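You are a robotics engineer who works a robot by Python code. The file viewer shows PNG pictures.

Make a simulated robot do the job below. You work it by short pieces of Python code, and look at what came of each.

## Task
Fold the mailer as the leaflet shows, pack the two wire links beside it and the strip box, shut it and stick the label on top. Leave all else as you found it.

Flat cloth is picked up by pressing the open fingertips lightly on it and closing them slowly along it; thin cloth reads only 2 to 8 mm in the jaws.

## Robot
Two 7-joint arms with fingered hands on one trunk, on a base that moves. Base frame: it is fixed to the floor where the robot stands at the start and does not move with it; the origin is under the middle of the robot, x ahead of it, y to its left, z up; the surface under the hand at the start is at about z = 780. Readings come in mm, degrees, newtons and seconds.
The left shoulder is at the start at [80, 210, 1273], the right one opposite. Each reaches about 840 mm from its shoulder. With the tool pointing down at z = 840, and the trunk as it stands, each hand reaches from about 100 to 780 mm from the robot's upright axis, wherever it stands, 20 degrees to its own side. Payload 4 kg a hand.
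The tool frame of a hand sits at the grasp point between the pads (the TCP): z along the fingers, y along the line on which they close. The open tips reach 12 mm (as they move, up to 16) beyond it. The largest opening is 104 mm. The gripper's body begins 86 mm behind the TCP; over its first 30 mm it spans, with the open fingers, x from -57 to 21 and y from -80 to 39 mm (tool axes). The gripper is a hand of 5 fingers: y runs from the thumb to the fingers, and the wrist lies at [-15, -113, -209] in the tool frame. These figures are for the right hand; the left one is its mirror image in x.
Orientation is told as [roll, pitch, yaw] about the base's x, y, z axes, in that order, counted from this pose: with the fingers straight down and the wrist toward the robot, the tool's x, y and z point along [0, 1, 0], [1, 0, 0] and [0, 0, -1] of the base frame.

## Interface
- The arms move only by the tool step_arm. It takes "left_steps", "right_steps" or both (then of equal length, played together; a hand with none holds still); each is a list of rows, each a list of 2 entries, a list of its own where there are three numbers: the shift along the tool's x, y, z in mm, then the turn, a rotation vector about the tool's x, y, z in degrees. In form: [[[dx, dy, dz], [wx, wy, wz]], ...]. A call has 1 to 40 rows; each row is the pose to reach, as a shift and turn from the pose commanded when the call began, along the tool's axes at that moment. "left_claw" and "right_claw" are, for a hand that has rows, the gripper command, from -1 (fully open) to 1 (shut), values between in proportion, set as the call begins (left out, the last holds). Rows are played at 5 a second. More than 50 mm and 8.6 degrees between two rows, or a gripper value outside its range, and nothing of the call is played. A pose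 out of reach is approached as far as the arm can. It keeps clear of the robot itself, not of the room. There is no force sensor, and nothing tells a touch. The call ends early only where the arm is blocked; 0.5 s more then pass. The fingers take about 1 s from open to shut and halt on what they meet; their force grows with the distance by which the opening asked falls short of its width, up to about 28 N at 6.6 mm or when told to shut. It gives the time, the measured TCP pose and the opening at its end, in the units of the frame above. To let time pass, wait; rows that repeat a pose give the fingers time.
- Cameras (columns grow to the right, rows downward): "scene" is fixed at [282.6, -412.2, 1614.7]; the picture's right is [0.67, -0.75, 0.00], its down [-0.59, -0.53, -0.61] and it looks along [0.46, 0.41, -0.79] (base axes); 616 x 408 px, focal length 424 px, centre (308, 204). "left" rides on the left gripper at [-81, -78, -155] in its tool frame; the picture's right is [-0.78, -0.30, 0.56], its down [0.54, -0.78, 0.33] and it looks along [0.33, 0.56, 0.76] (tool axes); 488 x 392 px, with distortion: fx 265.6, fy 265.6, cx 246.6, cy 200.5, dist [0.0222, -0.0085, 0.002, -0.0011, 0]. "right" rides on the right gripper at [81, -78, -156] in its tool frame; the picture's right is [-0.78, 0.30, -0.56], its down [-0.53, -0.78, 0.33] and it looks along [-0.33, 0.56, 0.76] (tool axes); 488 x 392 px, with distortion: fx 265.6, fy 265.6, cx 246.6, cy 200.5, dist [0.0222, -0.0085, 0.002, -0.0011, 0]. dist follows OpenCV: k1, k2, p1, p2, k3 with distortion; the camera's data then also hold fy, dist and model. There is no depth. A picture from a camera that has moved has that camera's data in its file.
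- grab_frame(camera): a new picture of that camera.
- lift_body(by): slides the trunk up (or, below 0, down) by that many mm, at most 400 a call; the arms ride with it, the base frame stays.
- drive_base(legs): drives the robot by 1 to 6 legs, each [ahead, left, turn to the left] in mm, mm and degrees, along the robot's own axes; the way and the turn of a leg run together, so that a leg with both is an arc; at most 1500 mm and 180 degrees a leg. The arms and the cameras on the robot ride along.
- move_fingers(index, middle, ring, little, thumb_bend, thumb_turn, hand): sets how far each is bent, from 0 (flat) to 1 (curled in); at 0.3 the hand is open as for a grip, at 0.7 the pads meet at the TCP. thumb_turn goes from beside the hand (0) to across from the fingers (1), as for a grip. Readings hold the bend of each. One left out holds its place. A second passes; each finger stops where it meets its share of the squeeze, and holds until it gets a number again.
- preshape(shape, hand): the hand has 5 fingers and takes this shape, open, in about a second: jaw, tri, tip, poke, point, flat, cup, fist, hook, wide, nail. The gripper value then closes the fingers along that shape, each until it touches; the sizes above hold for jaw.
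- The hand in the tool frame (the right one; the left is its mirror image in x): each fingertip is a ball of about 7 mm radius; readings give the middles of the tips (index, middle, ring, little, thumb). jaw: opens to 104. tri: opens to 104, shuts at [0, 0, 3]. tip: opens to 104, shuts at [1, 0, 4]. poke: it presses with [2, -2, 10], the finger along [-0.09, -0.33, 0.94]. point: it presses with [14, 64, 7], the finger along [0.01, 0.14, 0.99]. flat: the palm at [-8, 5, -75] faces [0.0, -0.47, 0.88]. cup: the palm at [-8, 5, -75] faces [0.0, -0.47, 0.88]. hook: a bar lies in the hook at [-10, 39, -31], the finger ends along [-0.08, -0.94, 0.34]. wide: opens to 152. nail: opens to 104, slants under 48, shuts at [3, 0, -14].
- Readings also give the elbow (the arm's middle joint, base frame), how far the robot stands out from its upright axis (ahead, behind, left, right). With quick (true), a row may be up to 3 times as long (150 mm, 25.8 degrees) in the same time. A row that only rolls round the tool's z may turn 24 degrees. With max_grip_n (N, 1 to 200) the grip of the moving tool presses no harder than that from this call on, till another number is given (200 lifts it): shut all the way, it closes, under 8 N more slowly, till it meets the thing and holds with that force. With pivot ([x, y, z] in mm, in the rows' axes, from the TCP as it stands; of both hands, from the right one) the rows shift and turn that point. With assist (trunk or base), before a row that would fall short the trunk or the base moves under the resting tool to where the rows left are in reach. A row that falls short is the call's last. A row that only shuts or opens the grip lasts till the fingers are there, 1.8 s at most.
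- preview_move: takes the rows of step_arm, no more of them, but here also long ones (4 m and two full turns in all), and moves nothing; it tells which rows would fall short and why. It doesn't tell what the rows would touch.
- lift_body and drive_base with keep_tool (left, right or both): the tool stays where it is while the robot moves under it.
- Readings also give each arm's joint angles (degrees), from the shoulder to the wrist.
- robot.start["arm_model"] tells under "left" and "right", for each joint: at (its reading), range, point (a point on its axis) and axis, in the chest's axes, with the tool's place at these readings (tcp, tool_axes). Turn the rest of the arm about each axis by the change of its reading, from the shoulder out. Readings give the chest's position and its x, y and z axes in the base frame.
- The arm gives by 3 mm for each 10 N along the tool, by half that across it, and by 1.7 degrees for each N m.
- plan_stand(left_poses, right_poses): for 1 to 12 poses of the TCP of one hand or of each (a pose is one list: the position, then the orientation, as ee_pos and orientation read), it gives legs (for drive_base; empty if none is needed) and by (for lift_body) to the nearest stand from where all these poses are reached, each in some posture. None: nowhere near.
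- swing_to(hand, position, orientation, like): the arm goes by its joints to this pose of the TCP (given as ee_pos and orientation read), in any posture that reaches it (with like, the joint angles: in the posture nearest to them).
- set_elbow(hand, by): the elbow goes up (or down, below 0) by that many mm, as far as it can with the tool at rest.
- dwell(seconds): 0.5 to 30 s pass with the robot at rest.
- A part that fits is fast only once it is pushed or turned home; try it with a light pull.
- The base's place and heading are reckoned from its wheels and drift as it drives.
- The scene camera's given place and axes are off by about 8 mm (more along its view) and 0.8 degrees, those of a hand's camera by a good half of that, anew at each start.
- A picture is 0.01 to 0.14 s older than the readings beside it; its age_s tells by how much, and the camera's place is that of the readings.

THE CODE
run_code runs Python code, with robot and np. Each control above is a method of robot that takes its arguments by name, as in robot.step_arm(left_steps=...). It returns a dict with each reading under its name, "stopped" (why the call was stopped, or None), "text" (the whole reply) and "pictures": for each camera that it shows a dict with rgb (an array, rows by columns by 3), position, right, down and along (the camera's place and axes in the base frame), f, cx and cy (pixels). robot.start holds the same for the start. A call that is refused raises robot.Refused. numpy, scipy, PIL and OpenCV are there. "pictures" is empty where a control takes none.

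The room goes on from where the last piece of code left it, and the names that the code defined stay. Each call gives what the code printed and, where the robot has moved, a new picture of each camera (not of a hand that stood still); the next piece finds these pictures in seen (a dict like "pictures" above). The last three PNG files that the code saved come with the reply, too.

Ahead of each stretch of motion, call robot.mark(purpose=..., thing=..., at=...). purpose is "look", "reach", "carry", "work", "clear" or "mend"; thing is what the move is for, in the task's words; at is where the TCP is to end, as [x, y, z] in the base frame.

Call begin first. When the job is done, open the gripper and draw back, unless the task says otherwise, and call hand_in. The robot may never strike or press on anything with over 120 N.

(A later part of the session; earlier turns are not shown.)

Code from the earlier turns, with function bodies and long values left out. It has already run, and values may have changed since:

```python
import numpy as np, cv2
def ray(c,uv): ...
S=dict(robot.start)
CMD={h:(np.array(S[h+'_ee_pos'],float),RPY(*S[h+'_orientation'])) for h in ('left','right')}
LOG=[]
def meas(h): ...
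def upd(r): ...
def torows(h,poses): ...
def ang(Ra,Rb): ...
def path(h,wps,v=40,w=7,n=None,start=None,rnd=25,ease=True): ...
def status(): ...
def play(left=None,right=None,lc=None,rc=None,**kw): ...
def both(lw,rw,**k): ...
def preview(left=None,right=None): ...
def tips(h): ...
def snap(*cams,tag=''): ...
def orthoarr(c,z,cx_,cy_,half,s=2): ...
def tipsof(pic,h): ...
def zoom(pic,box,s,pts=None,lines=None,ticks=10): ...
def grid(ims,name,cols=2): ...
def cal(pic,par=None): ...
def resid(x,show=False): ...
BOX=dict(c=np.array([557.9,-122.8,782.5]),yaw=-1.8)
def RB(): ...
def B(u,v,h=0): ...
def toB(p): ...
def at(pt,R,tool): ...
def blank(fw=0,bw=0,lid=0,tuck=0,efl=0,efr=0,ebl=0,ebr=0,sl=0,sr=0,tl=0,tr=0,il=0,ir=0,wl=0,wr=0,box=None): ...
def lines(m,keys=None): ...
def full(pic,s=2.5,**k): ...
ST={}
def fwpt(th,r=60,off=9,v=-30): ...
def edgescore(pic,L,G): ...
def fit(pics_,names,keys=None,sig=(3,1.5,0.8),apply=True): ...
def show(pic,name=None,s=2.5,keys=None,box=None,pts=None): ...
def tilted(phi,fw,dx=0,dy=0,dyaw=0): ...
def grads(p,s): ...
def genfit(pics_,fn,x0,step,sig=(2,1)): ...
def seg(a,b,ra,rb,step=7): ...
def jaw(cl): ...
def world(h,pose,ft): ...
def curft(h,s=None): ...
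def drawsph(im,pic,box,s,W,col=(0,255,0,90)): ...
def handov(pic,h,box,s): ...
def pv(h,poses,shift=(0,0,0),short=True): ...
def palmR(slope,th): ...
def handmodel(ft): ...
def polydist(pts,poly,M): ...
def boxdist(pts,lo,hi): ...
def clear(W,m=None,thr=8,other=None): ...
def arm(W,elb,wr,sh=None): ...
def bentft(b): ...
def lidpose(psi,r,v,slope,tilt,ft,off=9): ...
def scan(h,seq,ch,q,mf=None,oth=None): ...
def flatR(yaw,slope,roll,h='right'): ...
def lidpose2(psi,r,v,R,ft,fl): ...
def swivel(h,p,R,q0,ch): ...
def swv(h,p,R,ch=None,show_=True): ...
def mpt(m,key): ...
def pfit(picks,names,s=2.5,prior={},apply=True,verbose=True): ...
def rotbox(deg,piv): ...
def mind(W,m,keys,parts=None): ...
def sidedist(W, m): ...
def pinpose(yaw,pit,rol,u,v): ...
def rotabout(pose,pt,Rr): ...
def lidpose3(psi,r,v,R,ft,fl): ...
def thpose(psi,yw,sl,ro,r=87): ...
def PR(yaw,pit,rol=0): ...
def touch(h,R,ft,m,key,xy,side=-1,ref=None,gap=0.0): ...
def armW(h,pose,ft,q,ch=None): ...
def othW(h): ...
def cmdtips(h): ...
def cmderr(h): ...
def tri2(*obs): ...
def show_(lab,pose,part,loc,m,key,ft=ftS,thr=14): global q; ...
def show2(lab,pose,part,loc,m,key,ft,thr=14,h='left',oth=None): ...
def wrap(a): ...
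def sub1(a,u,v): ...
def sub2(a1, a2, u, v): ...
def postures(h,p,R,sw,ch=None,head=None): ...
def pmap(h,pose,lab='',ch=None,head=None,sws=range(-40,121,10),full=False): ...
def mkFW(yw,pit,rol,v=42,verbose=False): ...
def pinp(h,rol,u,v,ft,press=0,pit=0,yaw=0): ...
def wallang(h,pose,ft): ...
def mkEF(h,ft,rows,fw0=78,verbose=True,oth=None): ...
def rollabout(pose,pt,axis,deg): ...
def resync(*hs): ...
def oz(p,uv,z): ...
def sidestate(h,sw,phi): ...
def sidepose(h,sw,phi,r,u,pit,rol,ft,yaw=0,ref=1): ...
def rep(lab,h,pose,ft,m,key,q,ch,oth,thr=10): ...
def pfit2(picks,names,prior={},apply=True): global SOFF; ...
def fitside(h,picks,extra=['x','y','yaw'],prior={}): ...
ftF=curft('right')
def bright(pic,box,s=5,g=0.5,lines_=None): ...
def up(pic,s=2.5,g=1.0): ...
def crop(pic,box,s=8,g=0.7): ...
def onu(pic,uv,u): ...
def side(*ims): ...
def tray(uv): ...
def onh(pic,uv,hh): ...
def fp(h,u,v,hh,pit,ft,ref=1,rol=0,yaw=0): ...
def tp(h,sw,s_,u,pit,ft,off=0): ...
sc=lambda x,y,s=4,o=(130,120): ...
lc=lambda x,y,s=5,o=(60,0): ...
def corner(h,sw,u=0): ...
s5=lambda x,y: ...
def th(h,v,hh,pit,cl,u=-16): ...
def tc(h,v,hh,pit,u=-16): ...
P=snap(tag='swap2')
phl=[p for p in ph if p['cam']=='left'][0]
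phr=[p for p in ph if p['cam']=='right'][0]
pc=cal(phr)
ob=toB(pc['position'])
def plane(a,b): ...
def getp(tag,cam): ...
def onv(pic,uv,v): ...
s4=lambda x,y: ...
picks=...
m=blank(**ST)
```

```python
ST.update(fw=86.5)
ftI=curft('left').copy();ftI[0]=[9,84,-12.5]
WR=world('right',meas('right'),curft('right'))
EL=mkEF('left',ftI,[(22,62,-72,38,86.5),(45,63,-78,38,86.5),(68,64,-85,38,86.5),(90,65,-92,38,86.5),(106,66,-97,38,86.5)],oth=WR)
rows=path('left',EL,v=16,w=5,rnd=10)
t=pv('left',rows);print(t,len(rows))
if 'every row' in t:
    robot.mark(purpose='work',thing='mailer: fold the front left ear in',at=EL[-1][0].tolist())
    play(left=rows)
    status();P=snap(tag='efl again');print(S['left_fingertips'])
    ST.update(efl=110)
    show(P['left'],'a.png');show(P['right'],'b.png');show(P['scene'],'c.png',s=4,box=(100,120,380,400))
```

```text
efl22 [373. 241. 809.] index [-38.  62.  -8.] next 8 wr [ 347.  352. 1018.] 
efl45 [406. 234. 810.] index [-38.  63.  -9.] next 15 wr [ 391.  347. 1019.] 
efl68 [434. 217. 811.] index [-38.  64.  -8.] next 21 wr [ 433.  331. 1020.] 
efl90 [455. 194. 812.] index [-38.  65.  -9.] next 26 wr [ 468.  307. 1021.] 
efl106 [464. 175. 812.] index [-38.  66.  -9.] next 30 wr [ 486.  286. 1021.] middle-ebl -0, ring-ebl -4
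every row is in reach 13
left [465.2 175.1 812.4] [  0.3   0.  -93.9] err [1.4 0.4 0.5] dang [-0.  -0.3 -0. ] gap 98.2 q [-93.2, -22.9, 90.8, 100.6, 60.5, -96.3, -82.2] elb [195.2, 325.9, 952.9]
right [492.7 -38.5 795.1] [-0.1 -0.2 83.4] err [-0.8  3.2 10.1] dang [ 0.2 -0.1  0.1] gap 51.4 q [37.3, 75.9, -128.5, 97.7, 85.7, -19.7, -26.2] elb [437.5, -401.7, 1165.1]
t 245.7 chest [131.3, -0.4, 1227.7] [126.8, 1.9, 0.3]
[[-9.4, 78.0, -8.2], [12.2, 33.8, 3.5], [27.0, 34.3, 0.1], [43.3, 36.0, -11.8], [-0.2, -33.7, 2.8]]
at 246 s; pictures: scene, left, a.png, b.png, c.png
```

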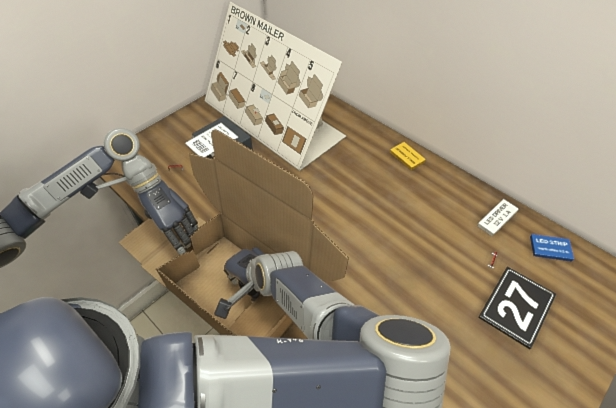

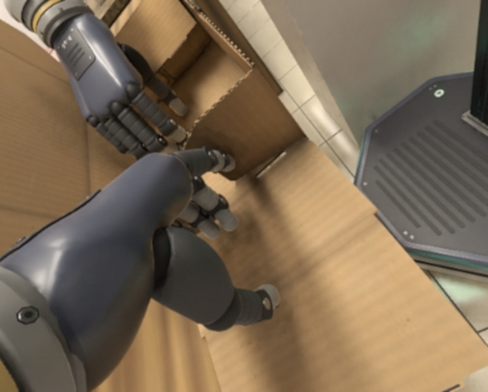

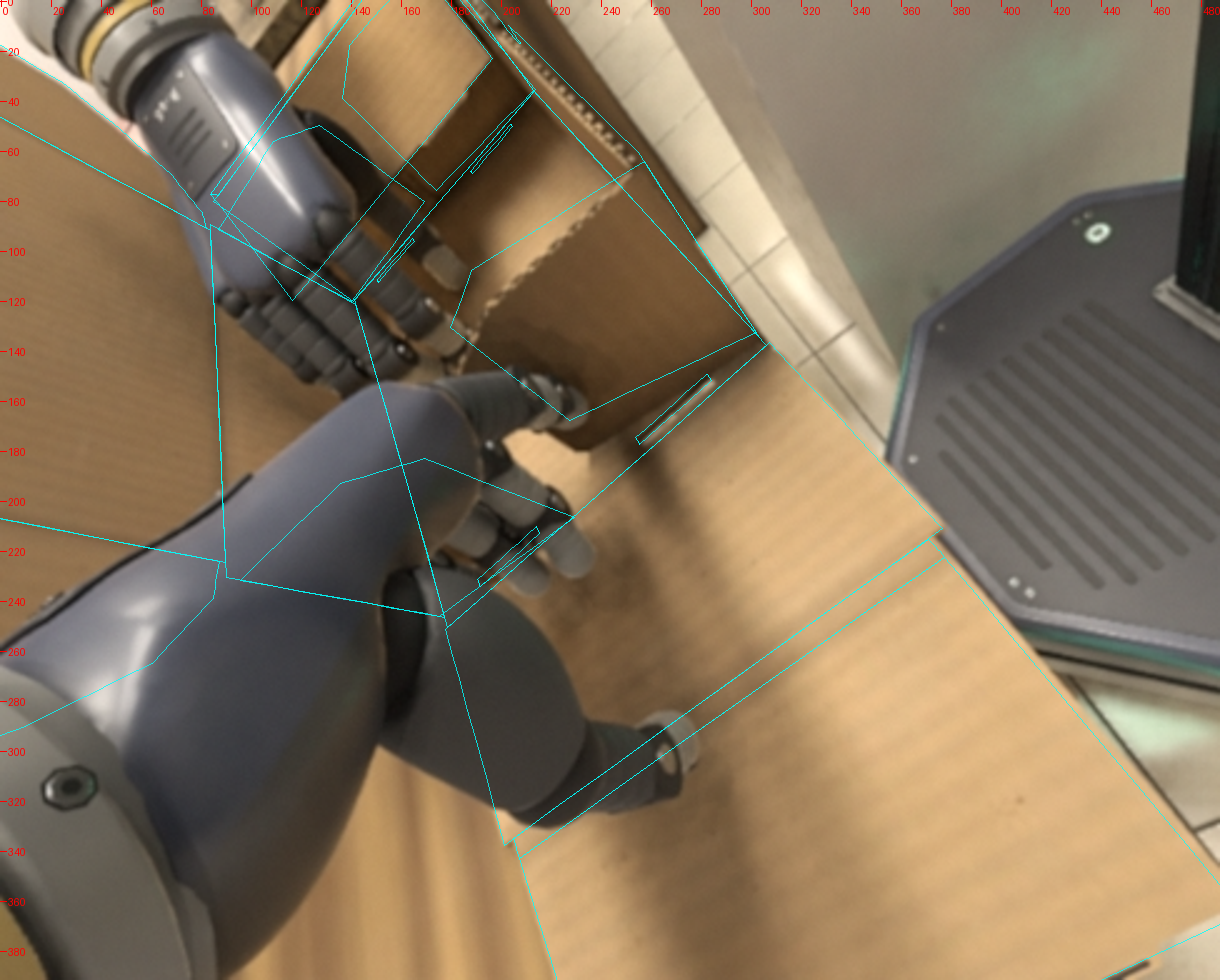

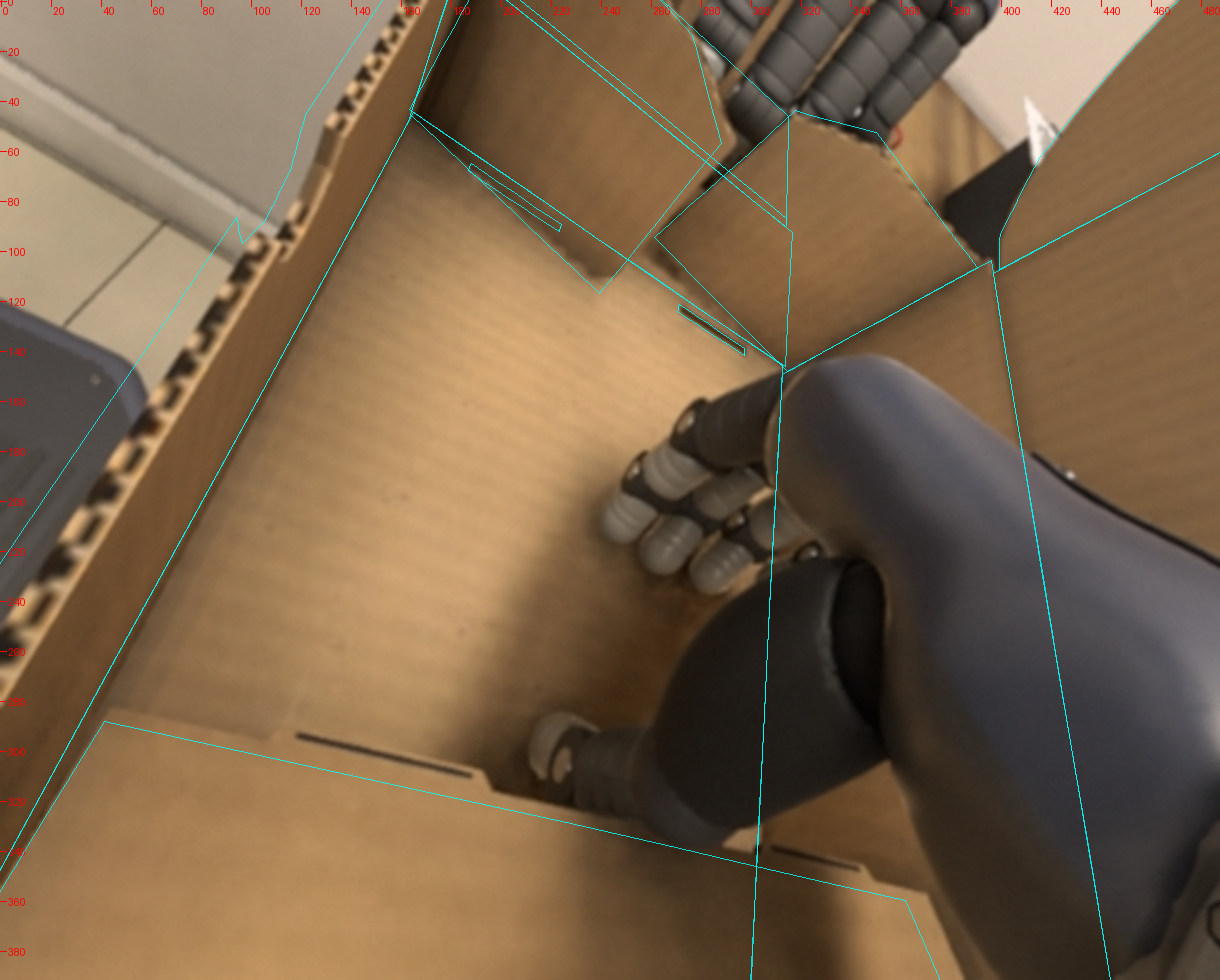

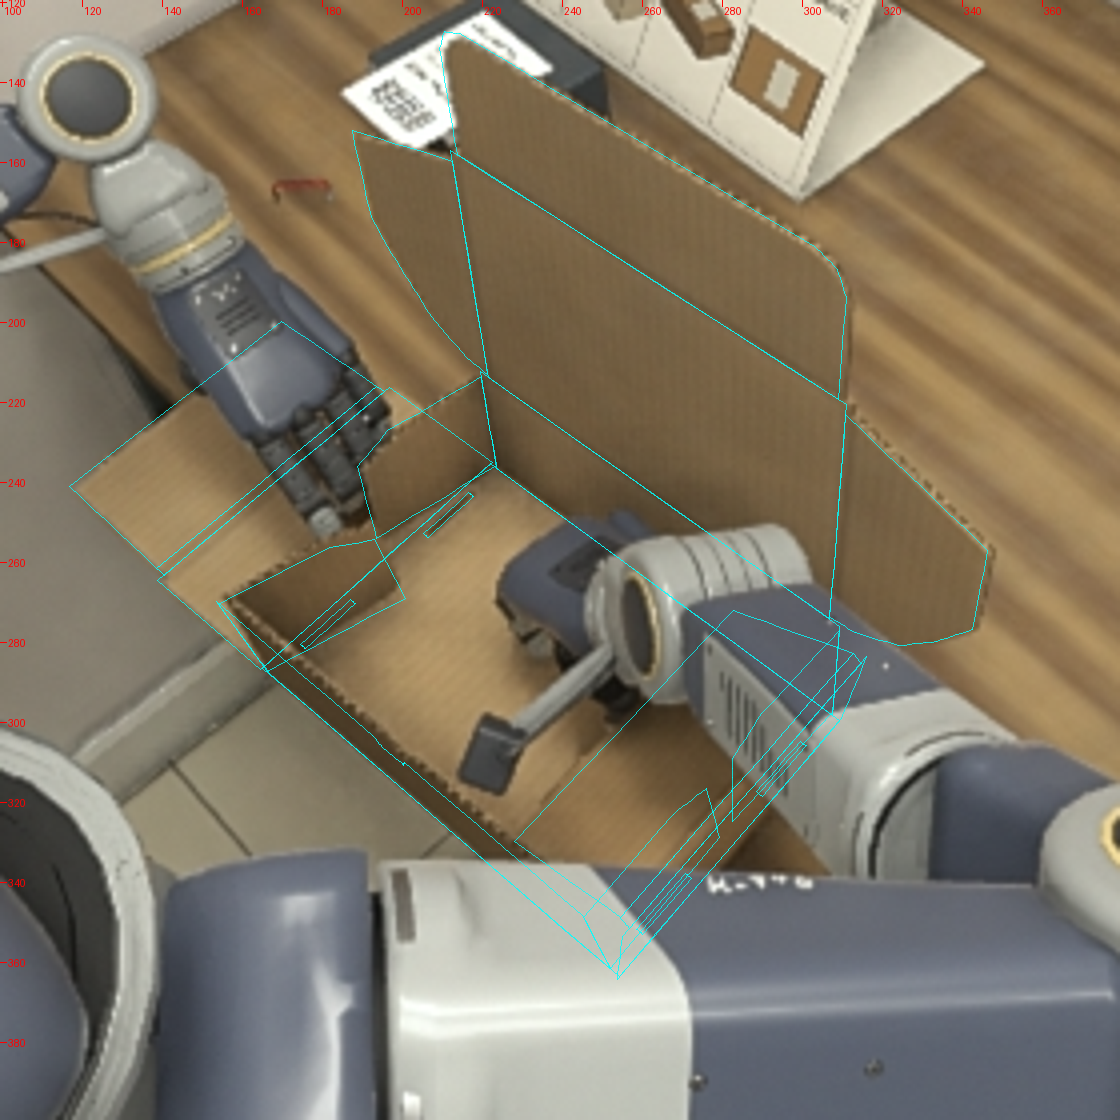

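```python
ST.update(fw=89.5,efl=103,ebl=82)
ftI=curft('left').copy()
E2=mkEF('left',ftI,[(104,66,-97,38,89.5),(113,67,-100,38,89.5)],oth=WR)
print(np.round(E2[0][0]-CMD['left'][0],1))
ftF2=ftF.copy();ftF2[4]=ftI[4]
ST.update(efl=83)
SL=[]
for sw,phi,r,u,yw in ((0,0,62,-46,-32),(6,4,62,-46,-31),(16,12,62,-44,-28),(30,20,61,-38,-21),(48,26,60,-30,-12),(68,28,60,-20,-4),(90,30,60,-12,0),(90,45,60,-10,0),(90,65,60,-8,0),(90,82,60,-6,0)):
    pose,part,loc,m=sidepose('left',sw,phi,r,u,14,0,ftF2,yw,1);SL.append(pose)
    show2('%d/%d'%(sw,phi),pose,part,loc,m,'il',ftF2,h='left',oth=WR)
d=RB()@np.array([-62,0,0.])
preS=[(SL[0][0]+d+[0,0,50],SL[0][1]),(SL[0][0]+d+[0,0,-8],SL[0][1]),(SL[0][0]+[0,0,-8],SL[0][1])]
m=blank(**ST)
for p_ in preS: print(np.round(p_[0]),clear(world('left',p_,ftF2),m,thr=14))
w1=(B(-50,262,42),PR(-80+BOX['yaw'],4,0))
print(pv('left',[E2[1],w1]+preS+SL))
for p_ in (preS[0],preS[1],SL[3],SL[6],SL[9]): pmap('left',p_)
```

```text
efl104 [466. 171. 813.] index [-38.  66.  -9.] next 23 wr [ 489.  283. 1022.] middle-ebl -3, ring-ebl -6, little-ebl 8
efl113 [470. 160. 813.] index [-38.  67.  -9.] next 25 wr [ 498.  270. 1022.] middle-ebl -6, ring-ebl -9, little-ebl -5
[ 2.3 -3.6  0.9]
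0/0 [356. 332. 717.] middle [-65.  92.  -8.] next 3 wr [276. 472. 893.] 
6/4 [357. 336. 747.] middle [-62.  91.  -9.] next 2 wr [279. 477. 922.] 
16/12 [363. 332. 794.] middle [-55.  88.  -9.] next 2 wr [293. 477. 969.] 
30/20 [379. 313. 840.] middle [-38.  61.  -8.] next 8 wr [ 328.  466. 1015.] 
48/26 [402. 280. 877.] middle [-30.  60.  -8.] next 12 wr [ 375.  438. 1053.] 
68/28 [427. 233. 900.] middle [-20.  60.  -8.] next 12 wr [ 422.  394. 1075.] 
90/30 [445. 173. 902.] middle [-12.  60.  -8.] next 9 wr [ 451.  334. 1077.] 
90/45 [448. 159. 894.] middle [-10.  60.  -8.] next 7 wr [ 454.  320. 1069.] 
90/65 [451. 144. 878.] middle [-8. 60. -8.] next 3 wr [ 457.  305. 1053.] 
90/82 [453. 136. 863.] index [-26.  44.  -8.] next 2 wr [ 459.  297. 1038.] 
[294. 329. 767.] 
[294. 329. 709.] 
[356. 332. 709.] index-il 10, middle-il 7
every row is in reach
 [294. 329. 767.]
    q2q6 -- sw [30, 40, 50, 60, 70, 80, 90, 100] best 60 [-13, -39, 58, 95, 83, -90, -110] [8, 259, 1008]
    q2q6 -+ sw [30, 40, 50, 60, 70, 80, 90, 100] best 60 [-13, -39, 58, 95, -97, 90, 70] [8, 259, 1008]
 [294. 329. 709.]
    q2q6 -- sw [20, 30, 40, 50, 60, 70, 80, 90, 100, 110] best 60 [-15, -35, 56, 83, 80, -86, -118] [26, 260, 993]
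    q2q6 -+ sw [20, 30, 40, 50, 60, 70, 80, 90, 100, 110] best 60 [-15, -35, 56, 83, -100, 86, 62] [26, 260, 993]
 [379. 313. 840.]
    q2q6 -- sw [30, 40, 50, 60, 70, 80] best 60 [-43, -44, 68, 103, 91, -86, -93] [46, 362, 1024]
    q2q6 -+ sw [30, 40, 50, 60, 70, 80] best 60 [-43, -44, 68, 103, -89, 86, 87] [46, 362, 1024]
 [445. 173. 902.]
    q2q6 +- sw [20, 30, 40, 50, 60, 70, 80, 90, 100, 110, 120] best 100 [84, 87, -118, 115, 132, -47, -86] [234, 508, 1192]
    q2q6 ++ sw [20, 30, 40, 50, 60, 70, 80, 90, 100, 110, 120] best 110 [80, 94, -123, 115, -36, 41, 85] [258, 507, 1230]
    q2q6 -- sw [20, 30, 40, 50, 60, 70, 80] best 50 [-79, -39, 77, 113, 87, -84, -72] [169, 412, 1008]
    q2q6 -+ sw [20, 30, 40, 50, 60, 70, 80] best 50 [-79, -39, 77, 113, -93, 84, 108] [169, 412, 1008]
 [453. 136. 863.]
    q2q6 -- sw [10, 20, 30, 40, 50, 60, 70, 80] best 40 [-78, -29, 72, 110, 77, -83, -73] [175, 371, 976]
    q2q6 -+ sw [10, 20, 30, 40, 50, 60, 70, 80] best 40 [-78, -29, 72, 110, -103, 83, 107] [175, 371, 976]
    q2q6 +- sw [30, 40, 50, 60, 70, 80, 90, 100, 110, 120] best 90 [80, 75, -119, 112, 118, -45, -79] [251, 493, 1133]
    q2q6 ++ sw [30, 40, 50, 60, 70, 80, 90, 100, 110, 120] best 90 [80, 75, -119, 112, -62, 45, 101] [251, 493, 1133]
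at 246 s; pictures: scene
```

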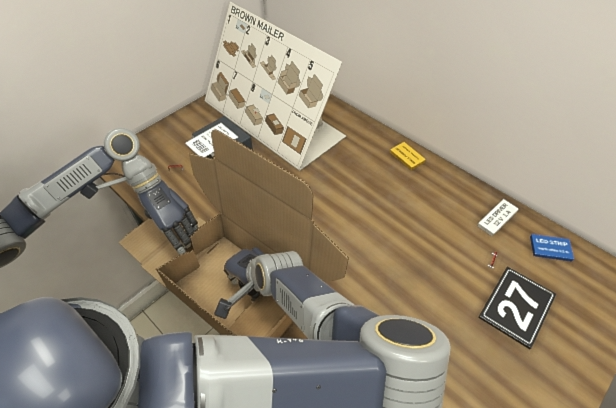

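```python
ST.update(efl=103)
E2=mkEF('left',ftI,[(112,67,-89,38,89.5)],oth=WR)
w0=(B(-28,205,36),PR(-86+BOX['yaw'],0,0));w1=(B(-85,290,48),PR(-72+BOX['yaw'],6,0));w2=(preS[0][0]+[-6,6,22],preS[0][1])
rows=path('left',E2,v=6,w=4,n=3)
rows+=path('left',[w0,w1,w2],v=34,w=7,rnd=25,start=E2[0])
m=blank(**{**ST,'efl':85})
for p_ in rows[3:]: print(np.round(toB(p_[0])),clear(world('left',p_,ftI),m,thr=8))
t=pv('left',rows);print(t,len(rows))
if 'every row' in t:
    robot.mark(purpose='work',thing='mailer: crease the front left ear',at=E2[0][0].tolist())
    play(left=rows[:3])
    robot.mark(purpose='reach',thing='mailer: left side panel, from below its overhang',at=w2[0].tolist())
    play(left=rows[3:])
    upd(robot.move_fingers(hand='left',index=0.12,middle=0.12,ring=0.12,little=0.12))
    status();P=snap(tag='before left side');print(S['left_fingertips'])
    ST.update(efl=83)
    show(P['left'],'a.png');show(P['right'],'b.png');show(P['scene'],'c.png',s=4,box=(60,120,340,400))
```

```text
efl112 [455. 163. 813.] index [-38.  67.  -8.] next 27 wr [ 462.  277. 1022.] middle-ebl 0, ring-ebl -10, little-ebl 6
[-27. 205.  35.] index-efl -7, middle-efl 6
[-42. 225.  39.] index-efl 7
[-58. 249.  42.] 
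[-75. 275.  46.] 
[-96. 300.  42.] 
[-118.  321.   32.] 
[-138.  339.   23.] 
[-155.  355.   14.] 
[-171.  369.    7.] 
every row is in reach 12
left [289.1 333.5 787. ] [ -0.  -14.3 -54.7] err [ 1.4 -1.4 -2.1] dang [-0.2 -0.2  0.2] gap 103.2 q [-19.5, -44.2, 63.9, 95.6, 89.7, -90.8, -108.3] elb [0.7, 264.0, 1018.7]
right [493.4 -37.6 795.3] [-0.3 -0.1 83.1] err [-0.1  4.1 10.3] dang [ 0.1 -0.3 -0.2] gap 53.0 q [37.1, 76.1, -128.5, 97.7, 85.1, -19.7, -25.1] elb [436.9, -400.4, 1165.2]
t 251.9 chest [130.4, 1.0, 1227.7] [126.8, 1.9, 0.3]
[[-9.4, 83.7, -11.5], [10.8, 79.1, -3.7], [30.1, 77.1, -7.0], [49.2, 69.2, -27.7], [-0.2, -33.7, 2.8]]
at 252 s; pictures: scene, left, a.png, b.png, c.png
```

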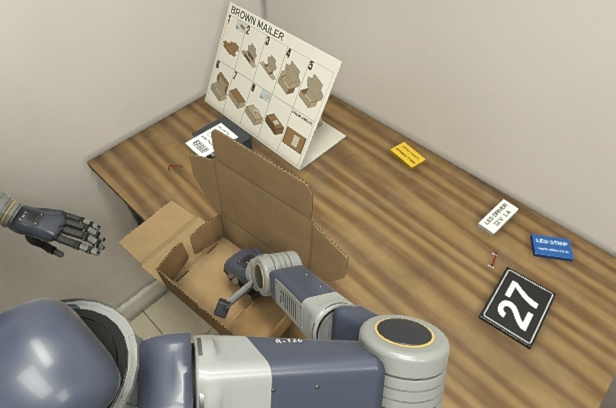

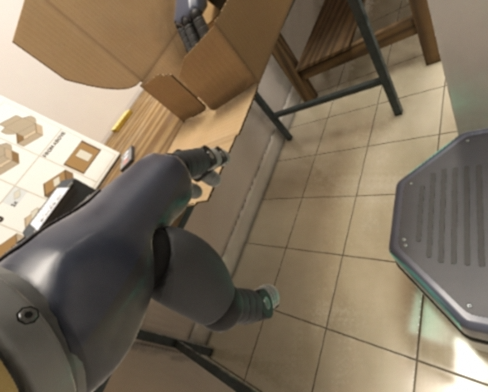

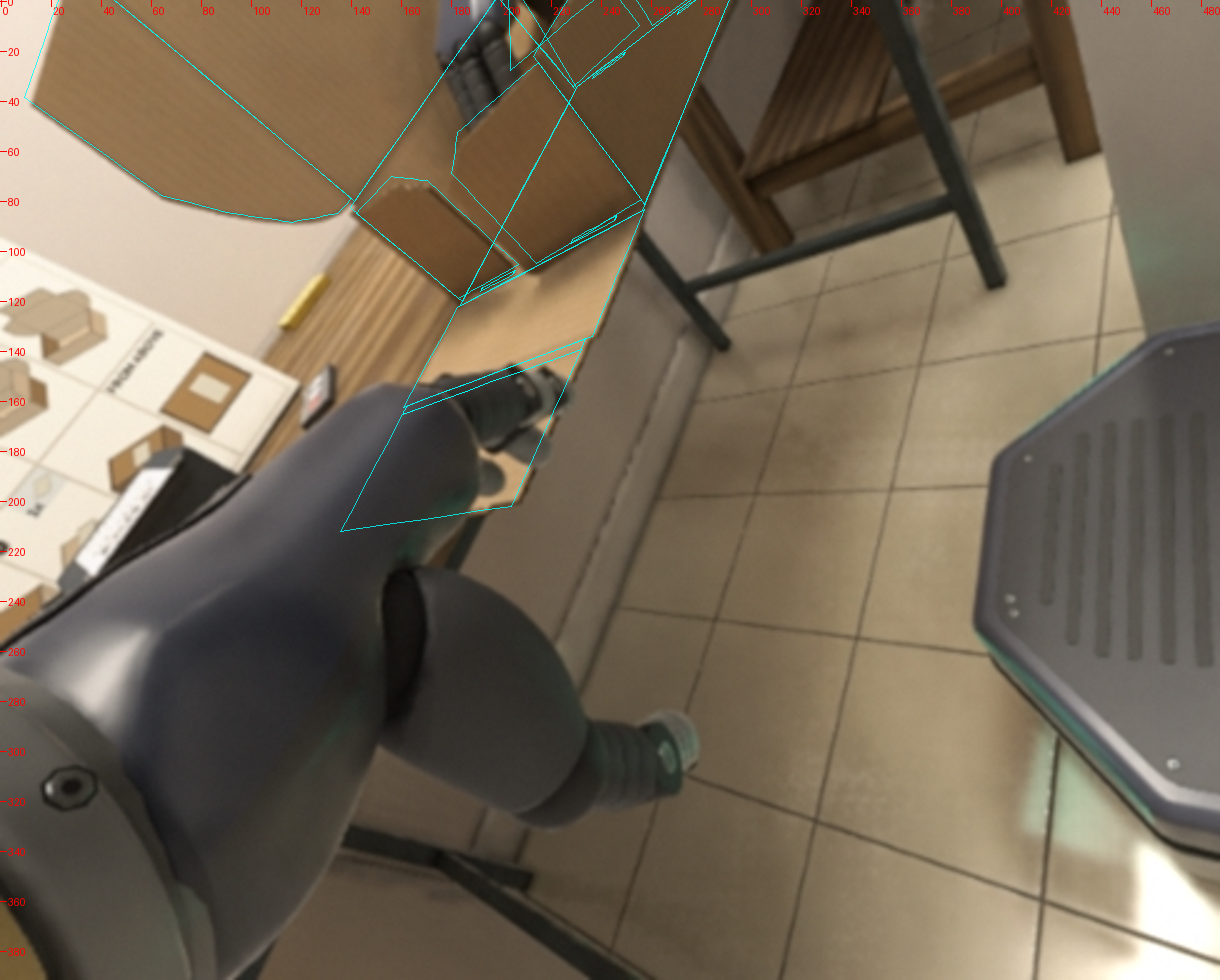

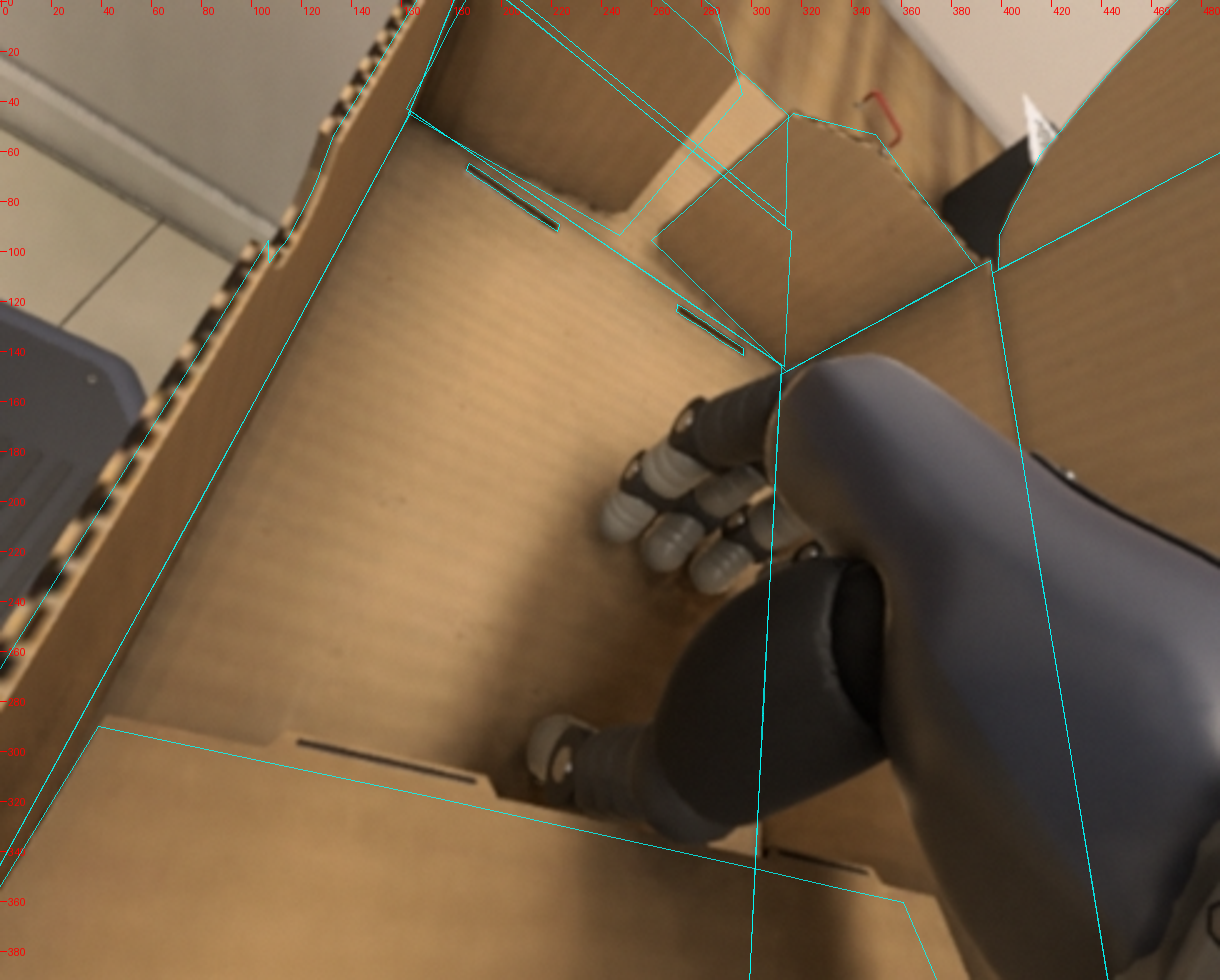

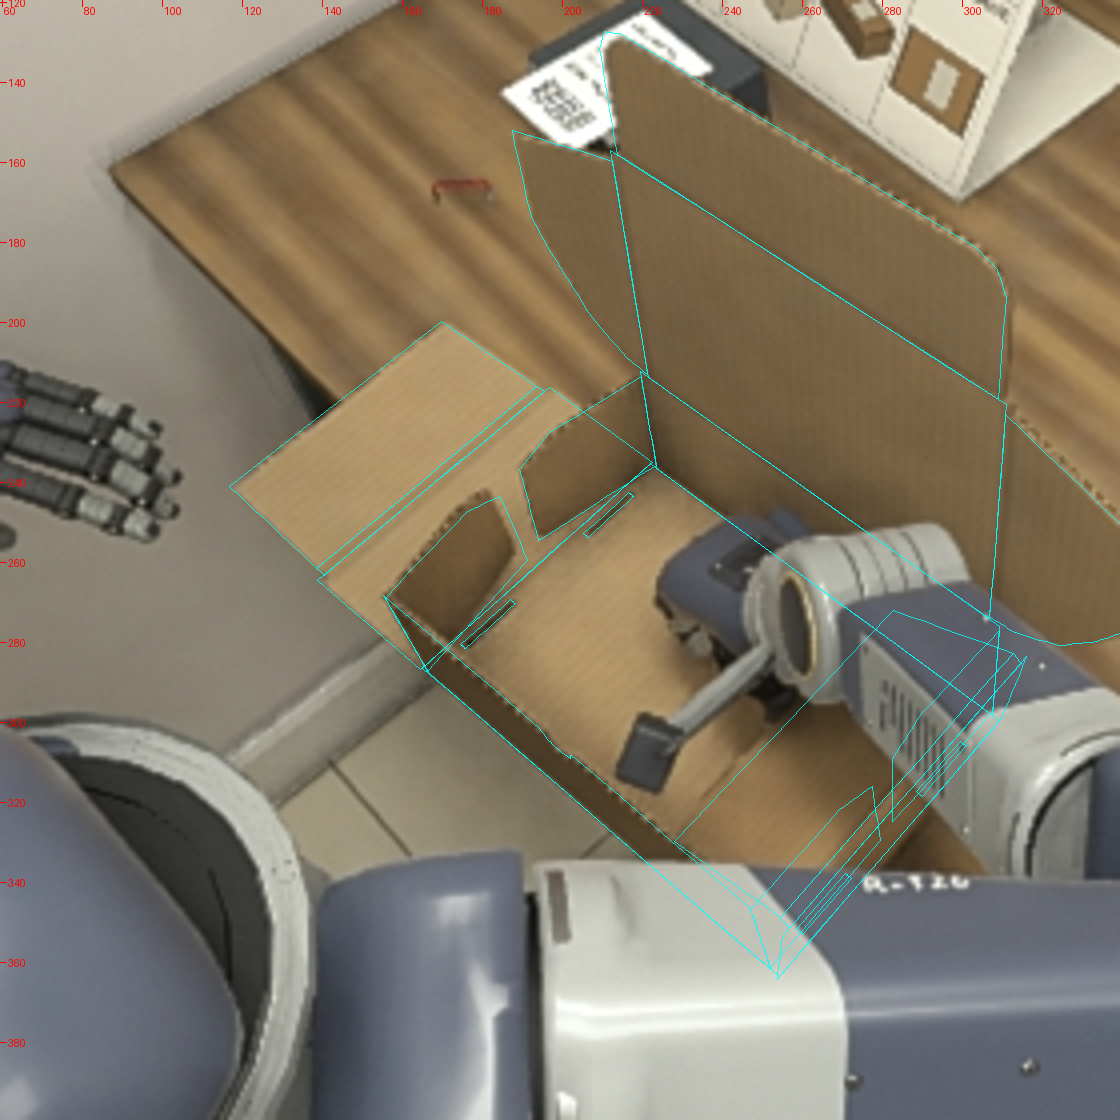

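```python
ST.update(efl=78)
rows=path('left',preS[1:],v=30,w=6,rnd=14)
rows2=path('left',SL[:8],v=24,w=5,rnd=18,start=preS[2])
t=pv('left',rows+rows2);print(t,len(rows),len(rows2))
if 'every row' in t:
    robot.mark(purpose='work',thing='mailer: raise the left side wall',at=SL[7][0].tolist())
    play(left=rows+rows2)
    status();P=snap(tag='sl90');print(S['left_fingertips'])
    ST.update(sl=89,tl=22,il=23,efl=89,ebl=89)
    show(P['left'],'a.png');show(P['right'],'b.png');show(P['scene'],'c.png',s=4,box=(100,120,380,400))
```

```text
every row is in reach 6 17
left [446.6 159.2 894.9] [  0.1 -14.5 -86.8] err [-1.1  0.2  1.3] dang [-0.5 -0.1  0.1] gap 102.9 q [-84.0, -34.1, 85.8, 110.3, 85.1, -89.9, -71.6] elb [171.4, 374.2, 979.2]
right [493.3 -37.5 795. ] [-0.2 -0.2 83.2] err [-0.2  4.2 10. ] dang [ 0.2 -0.2 -0.1] gap 51.5 q [37.2, 76.0, -128.5, 97.8, 85.1, -19.6, -25.3] elb [438.6, -401.0, 1166.2]
t 257.0 chest [131.0, 0.9, 1227.7] [126.8, 1.9, 0.3]
[[-9.4, 83.7, -11.5], [12.2, 89.3, -7.0], [29.6, 83.8, -11.8], [49.8, 68.5, -28.9], [-0.2, -33.7, 2.8]]
at 257 s; pictures: scene, left, a.png, b.png, c.png
```

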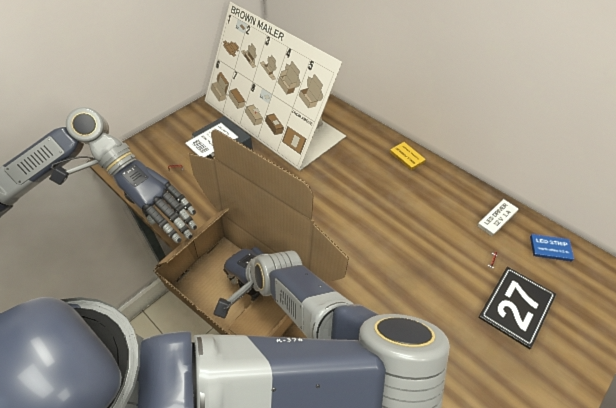

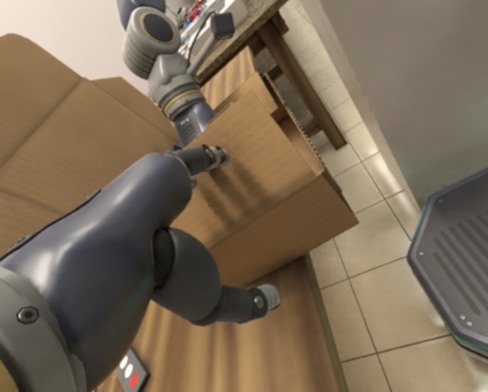

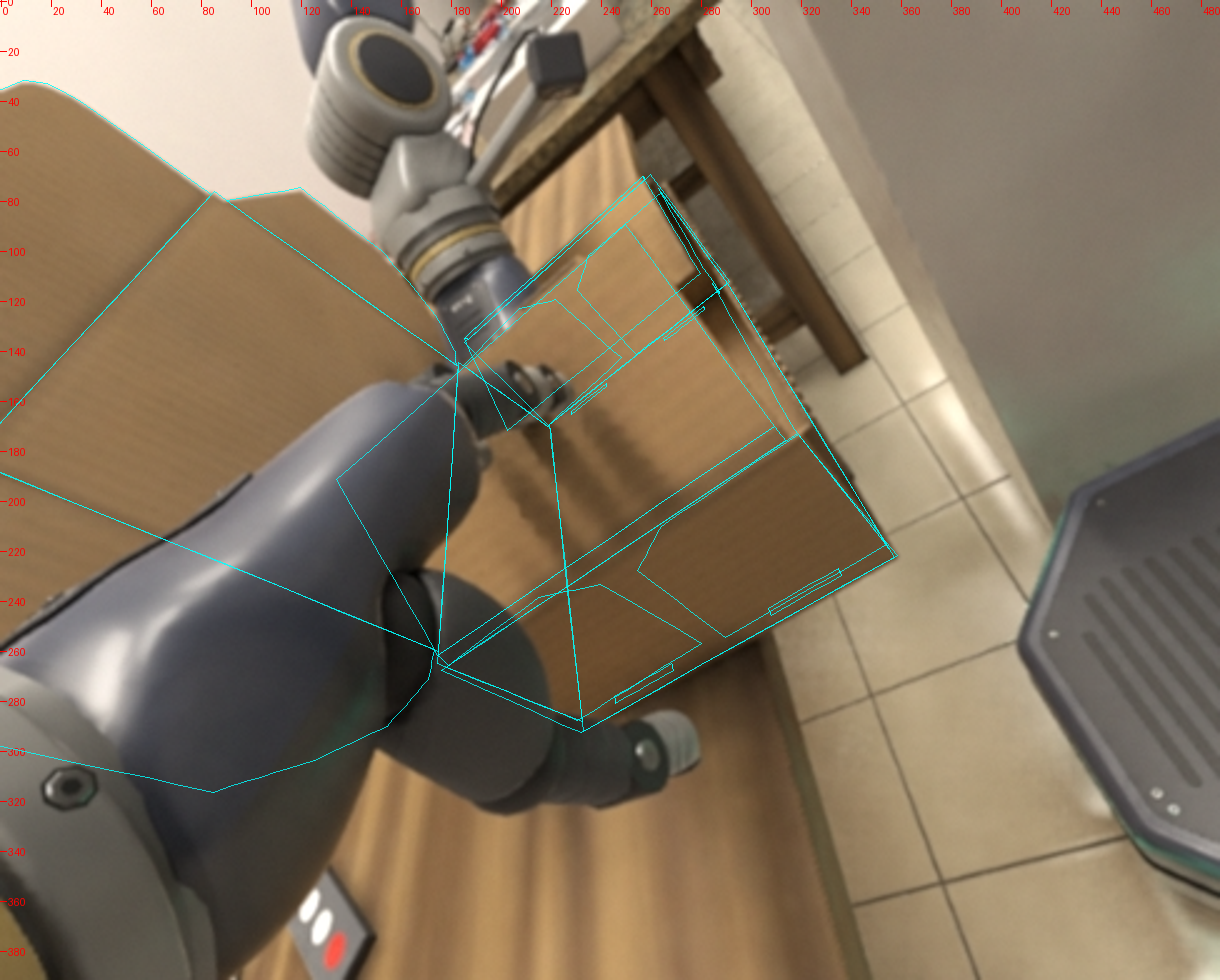

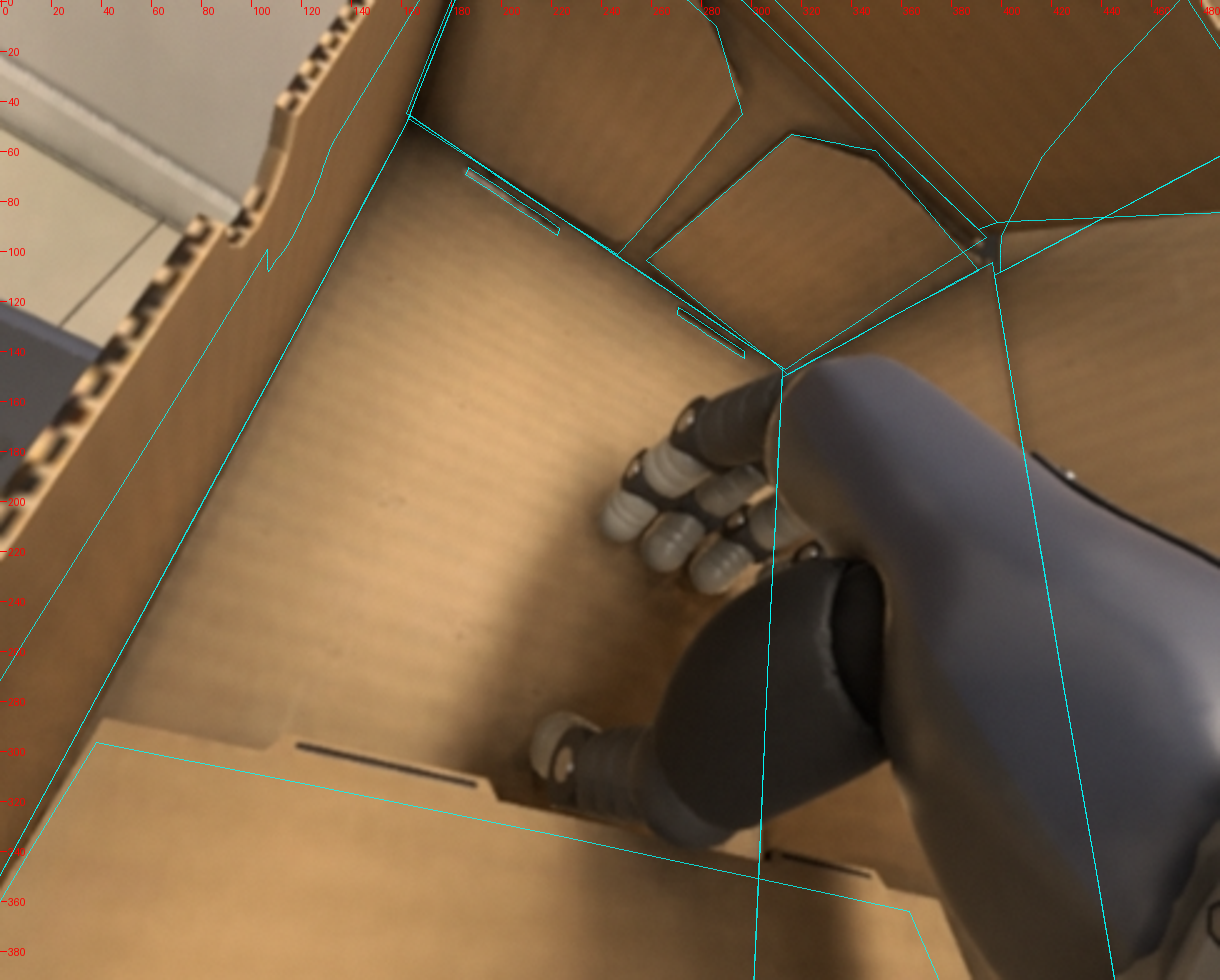

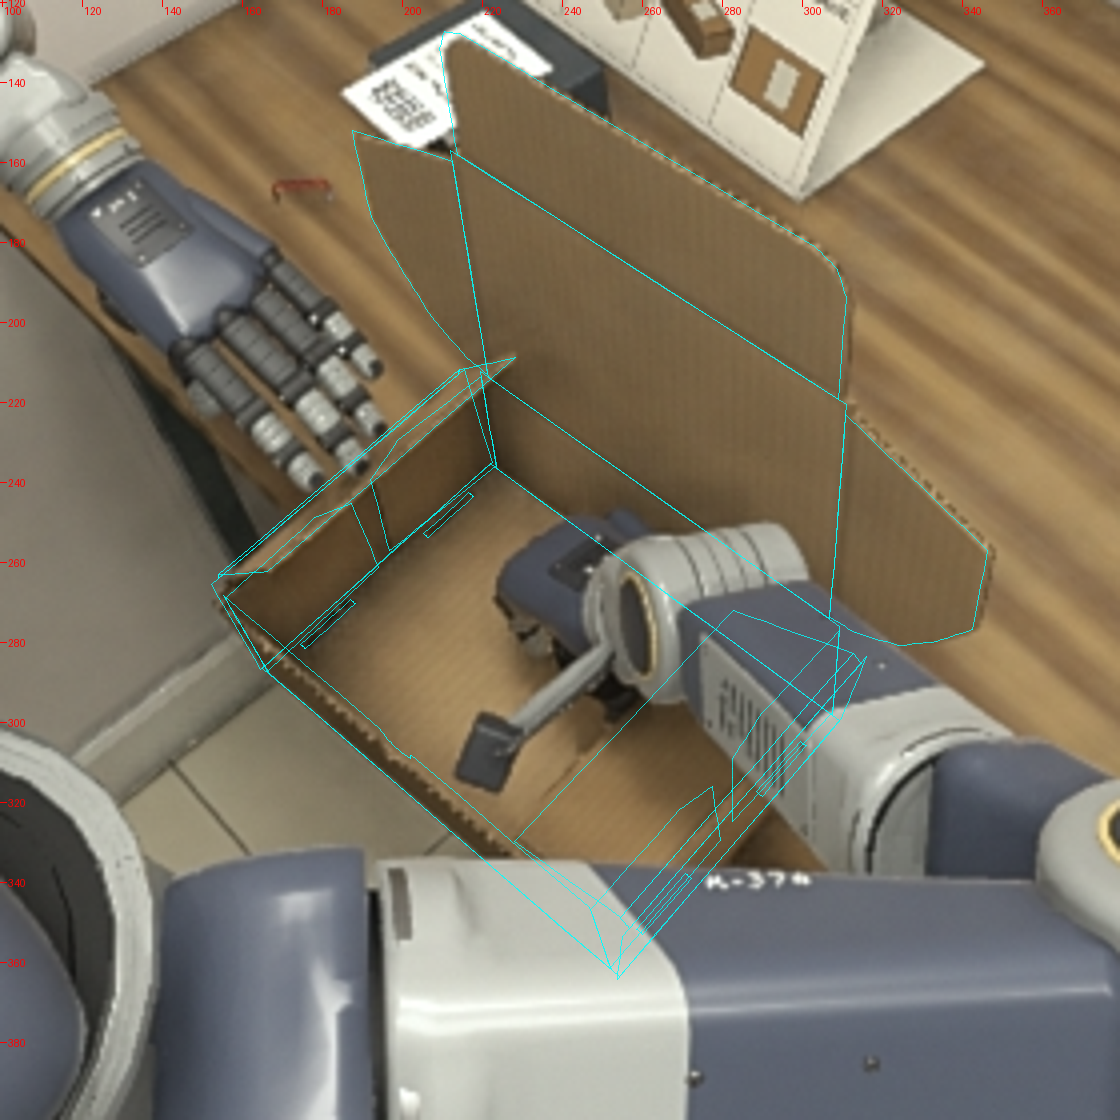

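```python
ST.update(fw=84.5)
picks=[(P['right'],{('slot1-1',1):(467,172),('slot1-1',0):(558,233),('slot11',0):(680,313),('slot11',1):(744,355),('fw',8):(410,117),('ebl',1):(650,258),('ebl',2):(793,134),('bw',2):(993,263),('fw',3):(228,240)}),
(P['left'],{('sl',0):(896,556),('sl',1):(808,430),('il',1):(630,222),('lid',1):(214,194),('wr',5):(302,190)}),
(P['scene'],{('slot1-1',1):s4(304,646),('slot1-1',0):s4(355,602),('slot11',0):s4(430,533),('slot11',1):s4(474,494),('lid',1):s4(845,395),('lid',2):s4(455,152),('wr',5):s4(993,550),('fw',7):s4(215,602),('il',2):s4(512,356)})]
pfit2(picks,['x','y','yaw','sl','tl','il','fw','bw','ebl'],prior={'tl':5,'il':5})
WR=world('right',meas('right'),curft('right'))
for phi in (90,100,110,120,130,140):
    m=blank(**{**ST,**sidestate('left',90,phi)});M=m['_il'];poly=np.array([(M@np.array([a,b,0,1]))[:3] for a,b in ((-83,0),(-80,90.5),(80,90.5),(83,0),(-83,0))])
    print(phi,{k:round(float((polydist(v[:,:3],poly,M)-v[:,3]-1.5).min())) for k,v in WR.items() if k in('index','middle','ring','little','palm')})
print(np.round([toB(t) for t in tips('right')]))
```

```text
c [477.26 -23.63 782.5 ] yaw 2.8 tilt [0 0] scene off [ 1.  -0.1] {'fw': 86.0, 'bw': 85.2, 'lid': 0.0, 'wr': 1.0, 'ebr': 90.0, 'efl': 89.0, 'ebl': 89.7, 'efr': 90.0, 'sr': 80.0, 'tr': 60.9, 'ir': 65.9, 'sl': 89.7, 'tl': 21.1, 'il': 22.4}
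rms 0.97 [('left', ('sl', 1), [-3.9, 1.4])]
90 {'index': 21, 'middle': 24, 'ring': 26, 'little': 33, 'palm': 13}
100 {'index': 13, 'middle': 14, 'ring': 17, 'little': 24, 'palm': 15}
110 {'index': 8, 'middle': 7, 'ring': 9, 'little': 19, 'palm': 25}
120 {'index': 7, 'middle': 2, 'ring': 8, 'little': 25, 'palm': 39}
130 {'index': 17, 'middle': 11, 'ring': 19, 'little': 35, 'palm': 55}
140 {'index': 31, 'middle': 26, 'ring': 35, 'little': 47, 'palm': 71}
[[ 15.  21.   9.]
 [ 32.  16.   8.]
 [ 49.  14.  14.]
 [ 64.  13.  24.]
 [ 10. -47.   9.]]
at 257 s; pictures: none, as the robot has not moved
```

```python
ftI=curft('left')
C1=[th('left',170,96,20,-0.2,u=-12),th('left',141,78,27,-0.2,u=-6)]
p1=(CMD['left'][0]*0.55+C1[1][0]*0.45+[0,0,8],C1[0][1])
rows=path('left',[p1,C1[1]],v=12,w=4,rnd=8)
print([np.round(toB(p[0])).tolist() for p in rows])
m=blank(**{**ST,**sidestate('left',90,80)});print(clear(world('left',C1[1],jaw(-0.2)),m,thr=10,other=WR))
rr=path('right',[(CMD['right'][0]+RB()@[0,-8,0],CMD['right'][1])],n=3)
t=pv('left',rows);print(t)
if 'every row' in t:
    robot.mark(purpose='work',thing='mailer: roll the left flap over',at=C1[1][0].tolist())
    play(left=rows,right=rr,lc=-0.2,max_grip_n=14)
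    status();P=snap(tag='sl80');print(S['left_fingertips']);print(np.round([toB(t) for t in tips('left')]),np.round([toB(t) for t in tips('right')]))
    ST.update(sl=90,tl=40,il=40)
    show(P['left'],'a.png');show(P['right'],'b.png');show(P['scene'],'c.png',s=4,box=(100,120,380,400))
```

```text
[[-19.0, 177.0, 112.0], [-18.0, 169.0, 112.0], [-16.0, 160.0, 113.0], [-14.0, 150.0, 112.0], [-12.0, 140.0, 110.0], [-10.0, 130.0, 106.0], [-9.0, 121.0, 103.0], [-7.0, 114.0, 100.0], [-6.0, 107.0, 98.0]]
index-il -1, middle-il -2, ring-il 2, thumb-efl 3, thumb-sl -2, thumb-tl 4, thumb-il 10
every row is in reach
left [467.4  84.1 880.1] [  0.5 -27.2 -87.1] err [ 1.4  1.  -0.3] dang [-0.2 -0.5  0.3] gap 64.0 q [-85.7, -23.9, 81.3, 102.8, 86.4, -83.1, -77.9] elb [177.8, 330.1, 952.5]
right [494.6 -43.  793.9] [-0.2 -0.3 83.3] err [0.7 6.7 8.9] dang [ 0.3 -0.2  0. ] gap 50.0 q [38.7, 75.9, -128.5, 97.8, 87.7, -19.8, -29.1] elb [432.0, -404.4, 1164.5]
t 259.3 chest [131.7, 1.7, 1227.1] [126.8, 1.9, 0.3]
[[-6.1, 39.0, 3.9], [10.4, 40.2, 4.2], [26.7, 39.3, 0.4], [41.5, 41.0, -12.7], [0.5, -39.4, 2.9]]
[[-11.  72. 112.]
 [  6.  70. 112.]
 [ 22.  73. 115.]
 [ 37.  78. 128.]
 [ -4. 142.  77.]] [[ 16.  12.   7.]
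 [ 34.   9.   7.]
 [ 50.   8.  12.]
 [ 65.   8.  23.]
 [ 11. -53.   8.]]
at 259 s; pictures: scene, right, left, a.png, b.png, c.png
```

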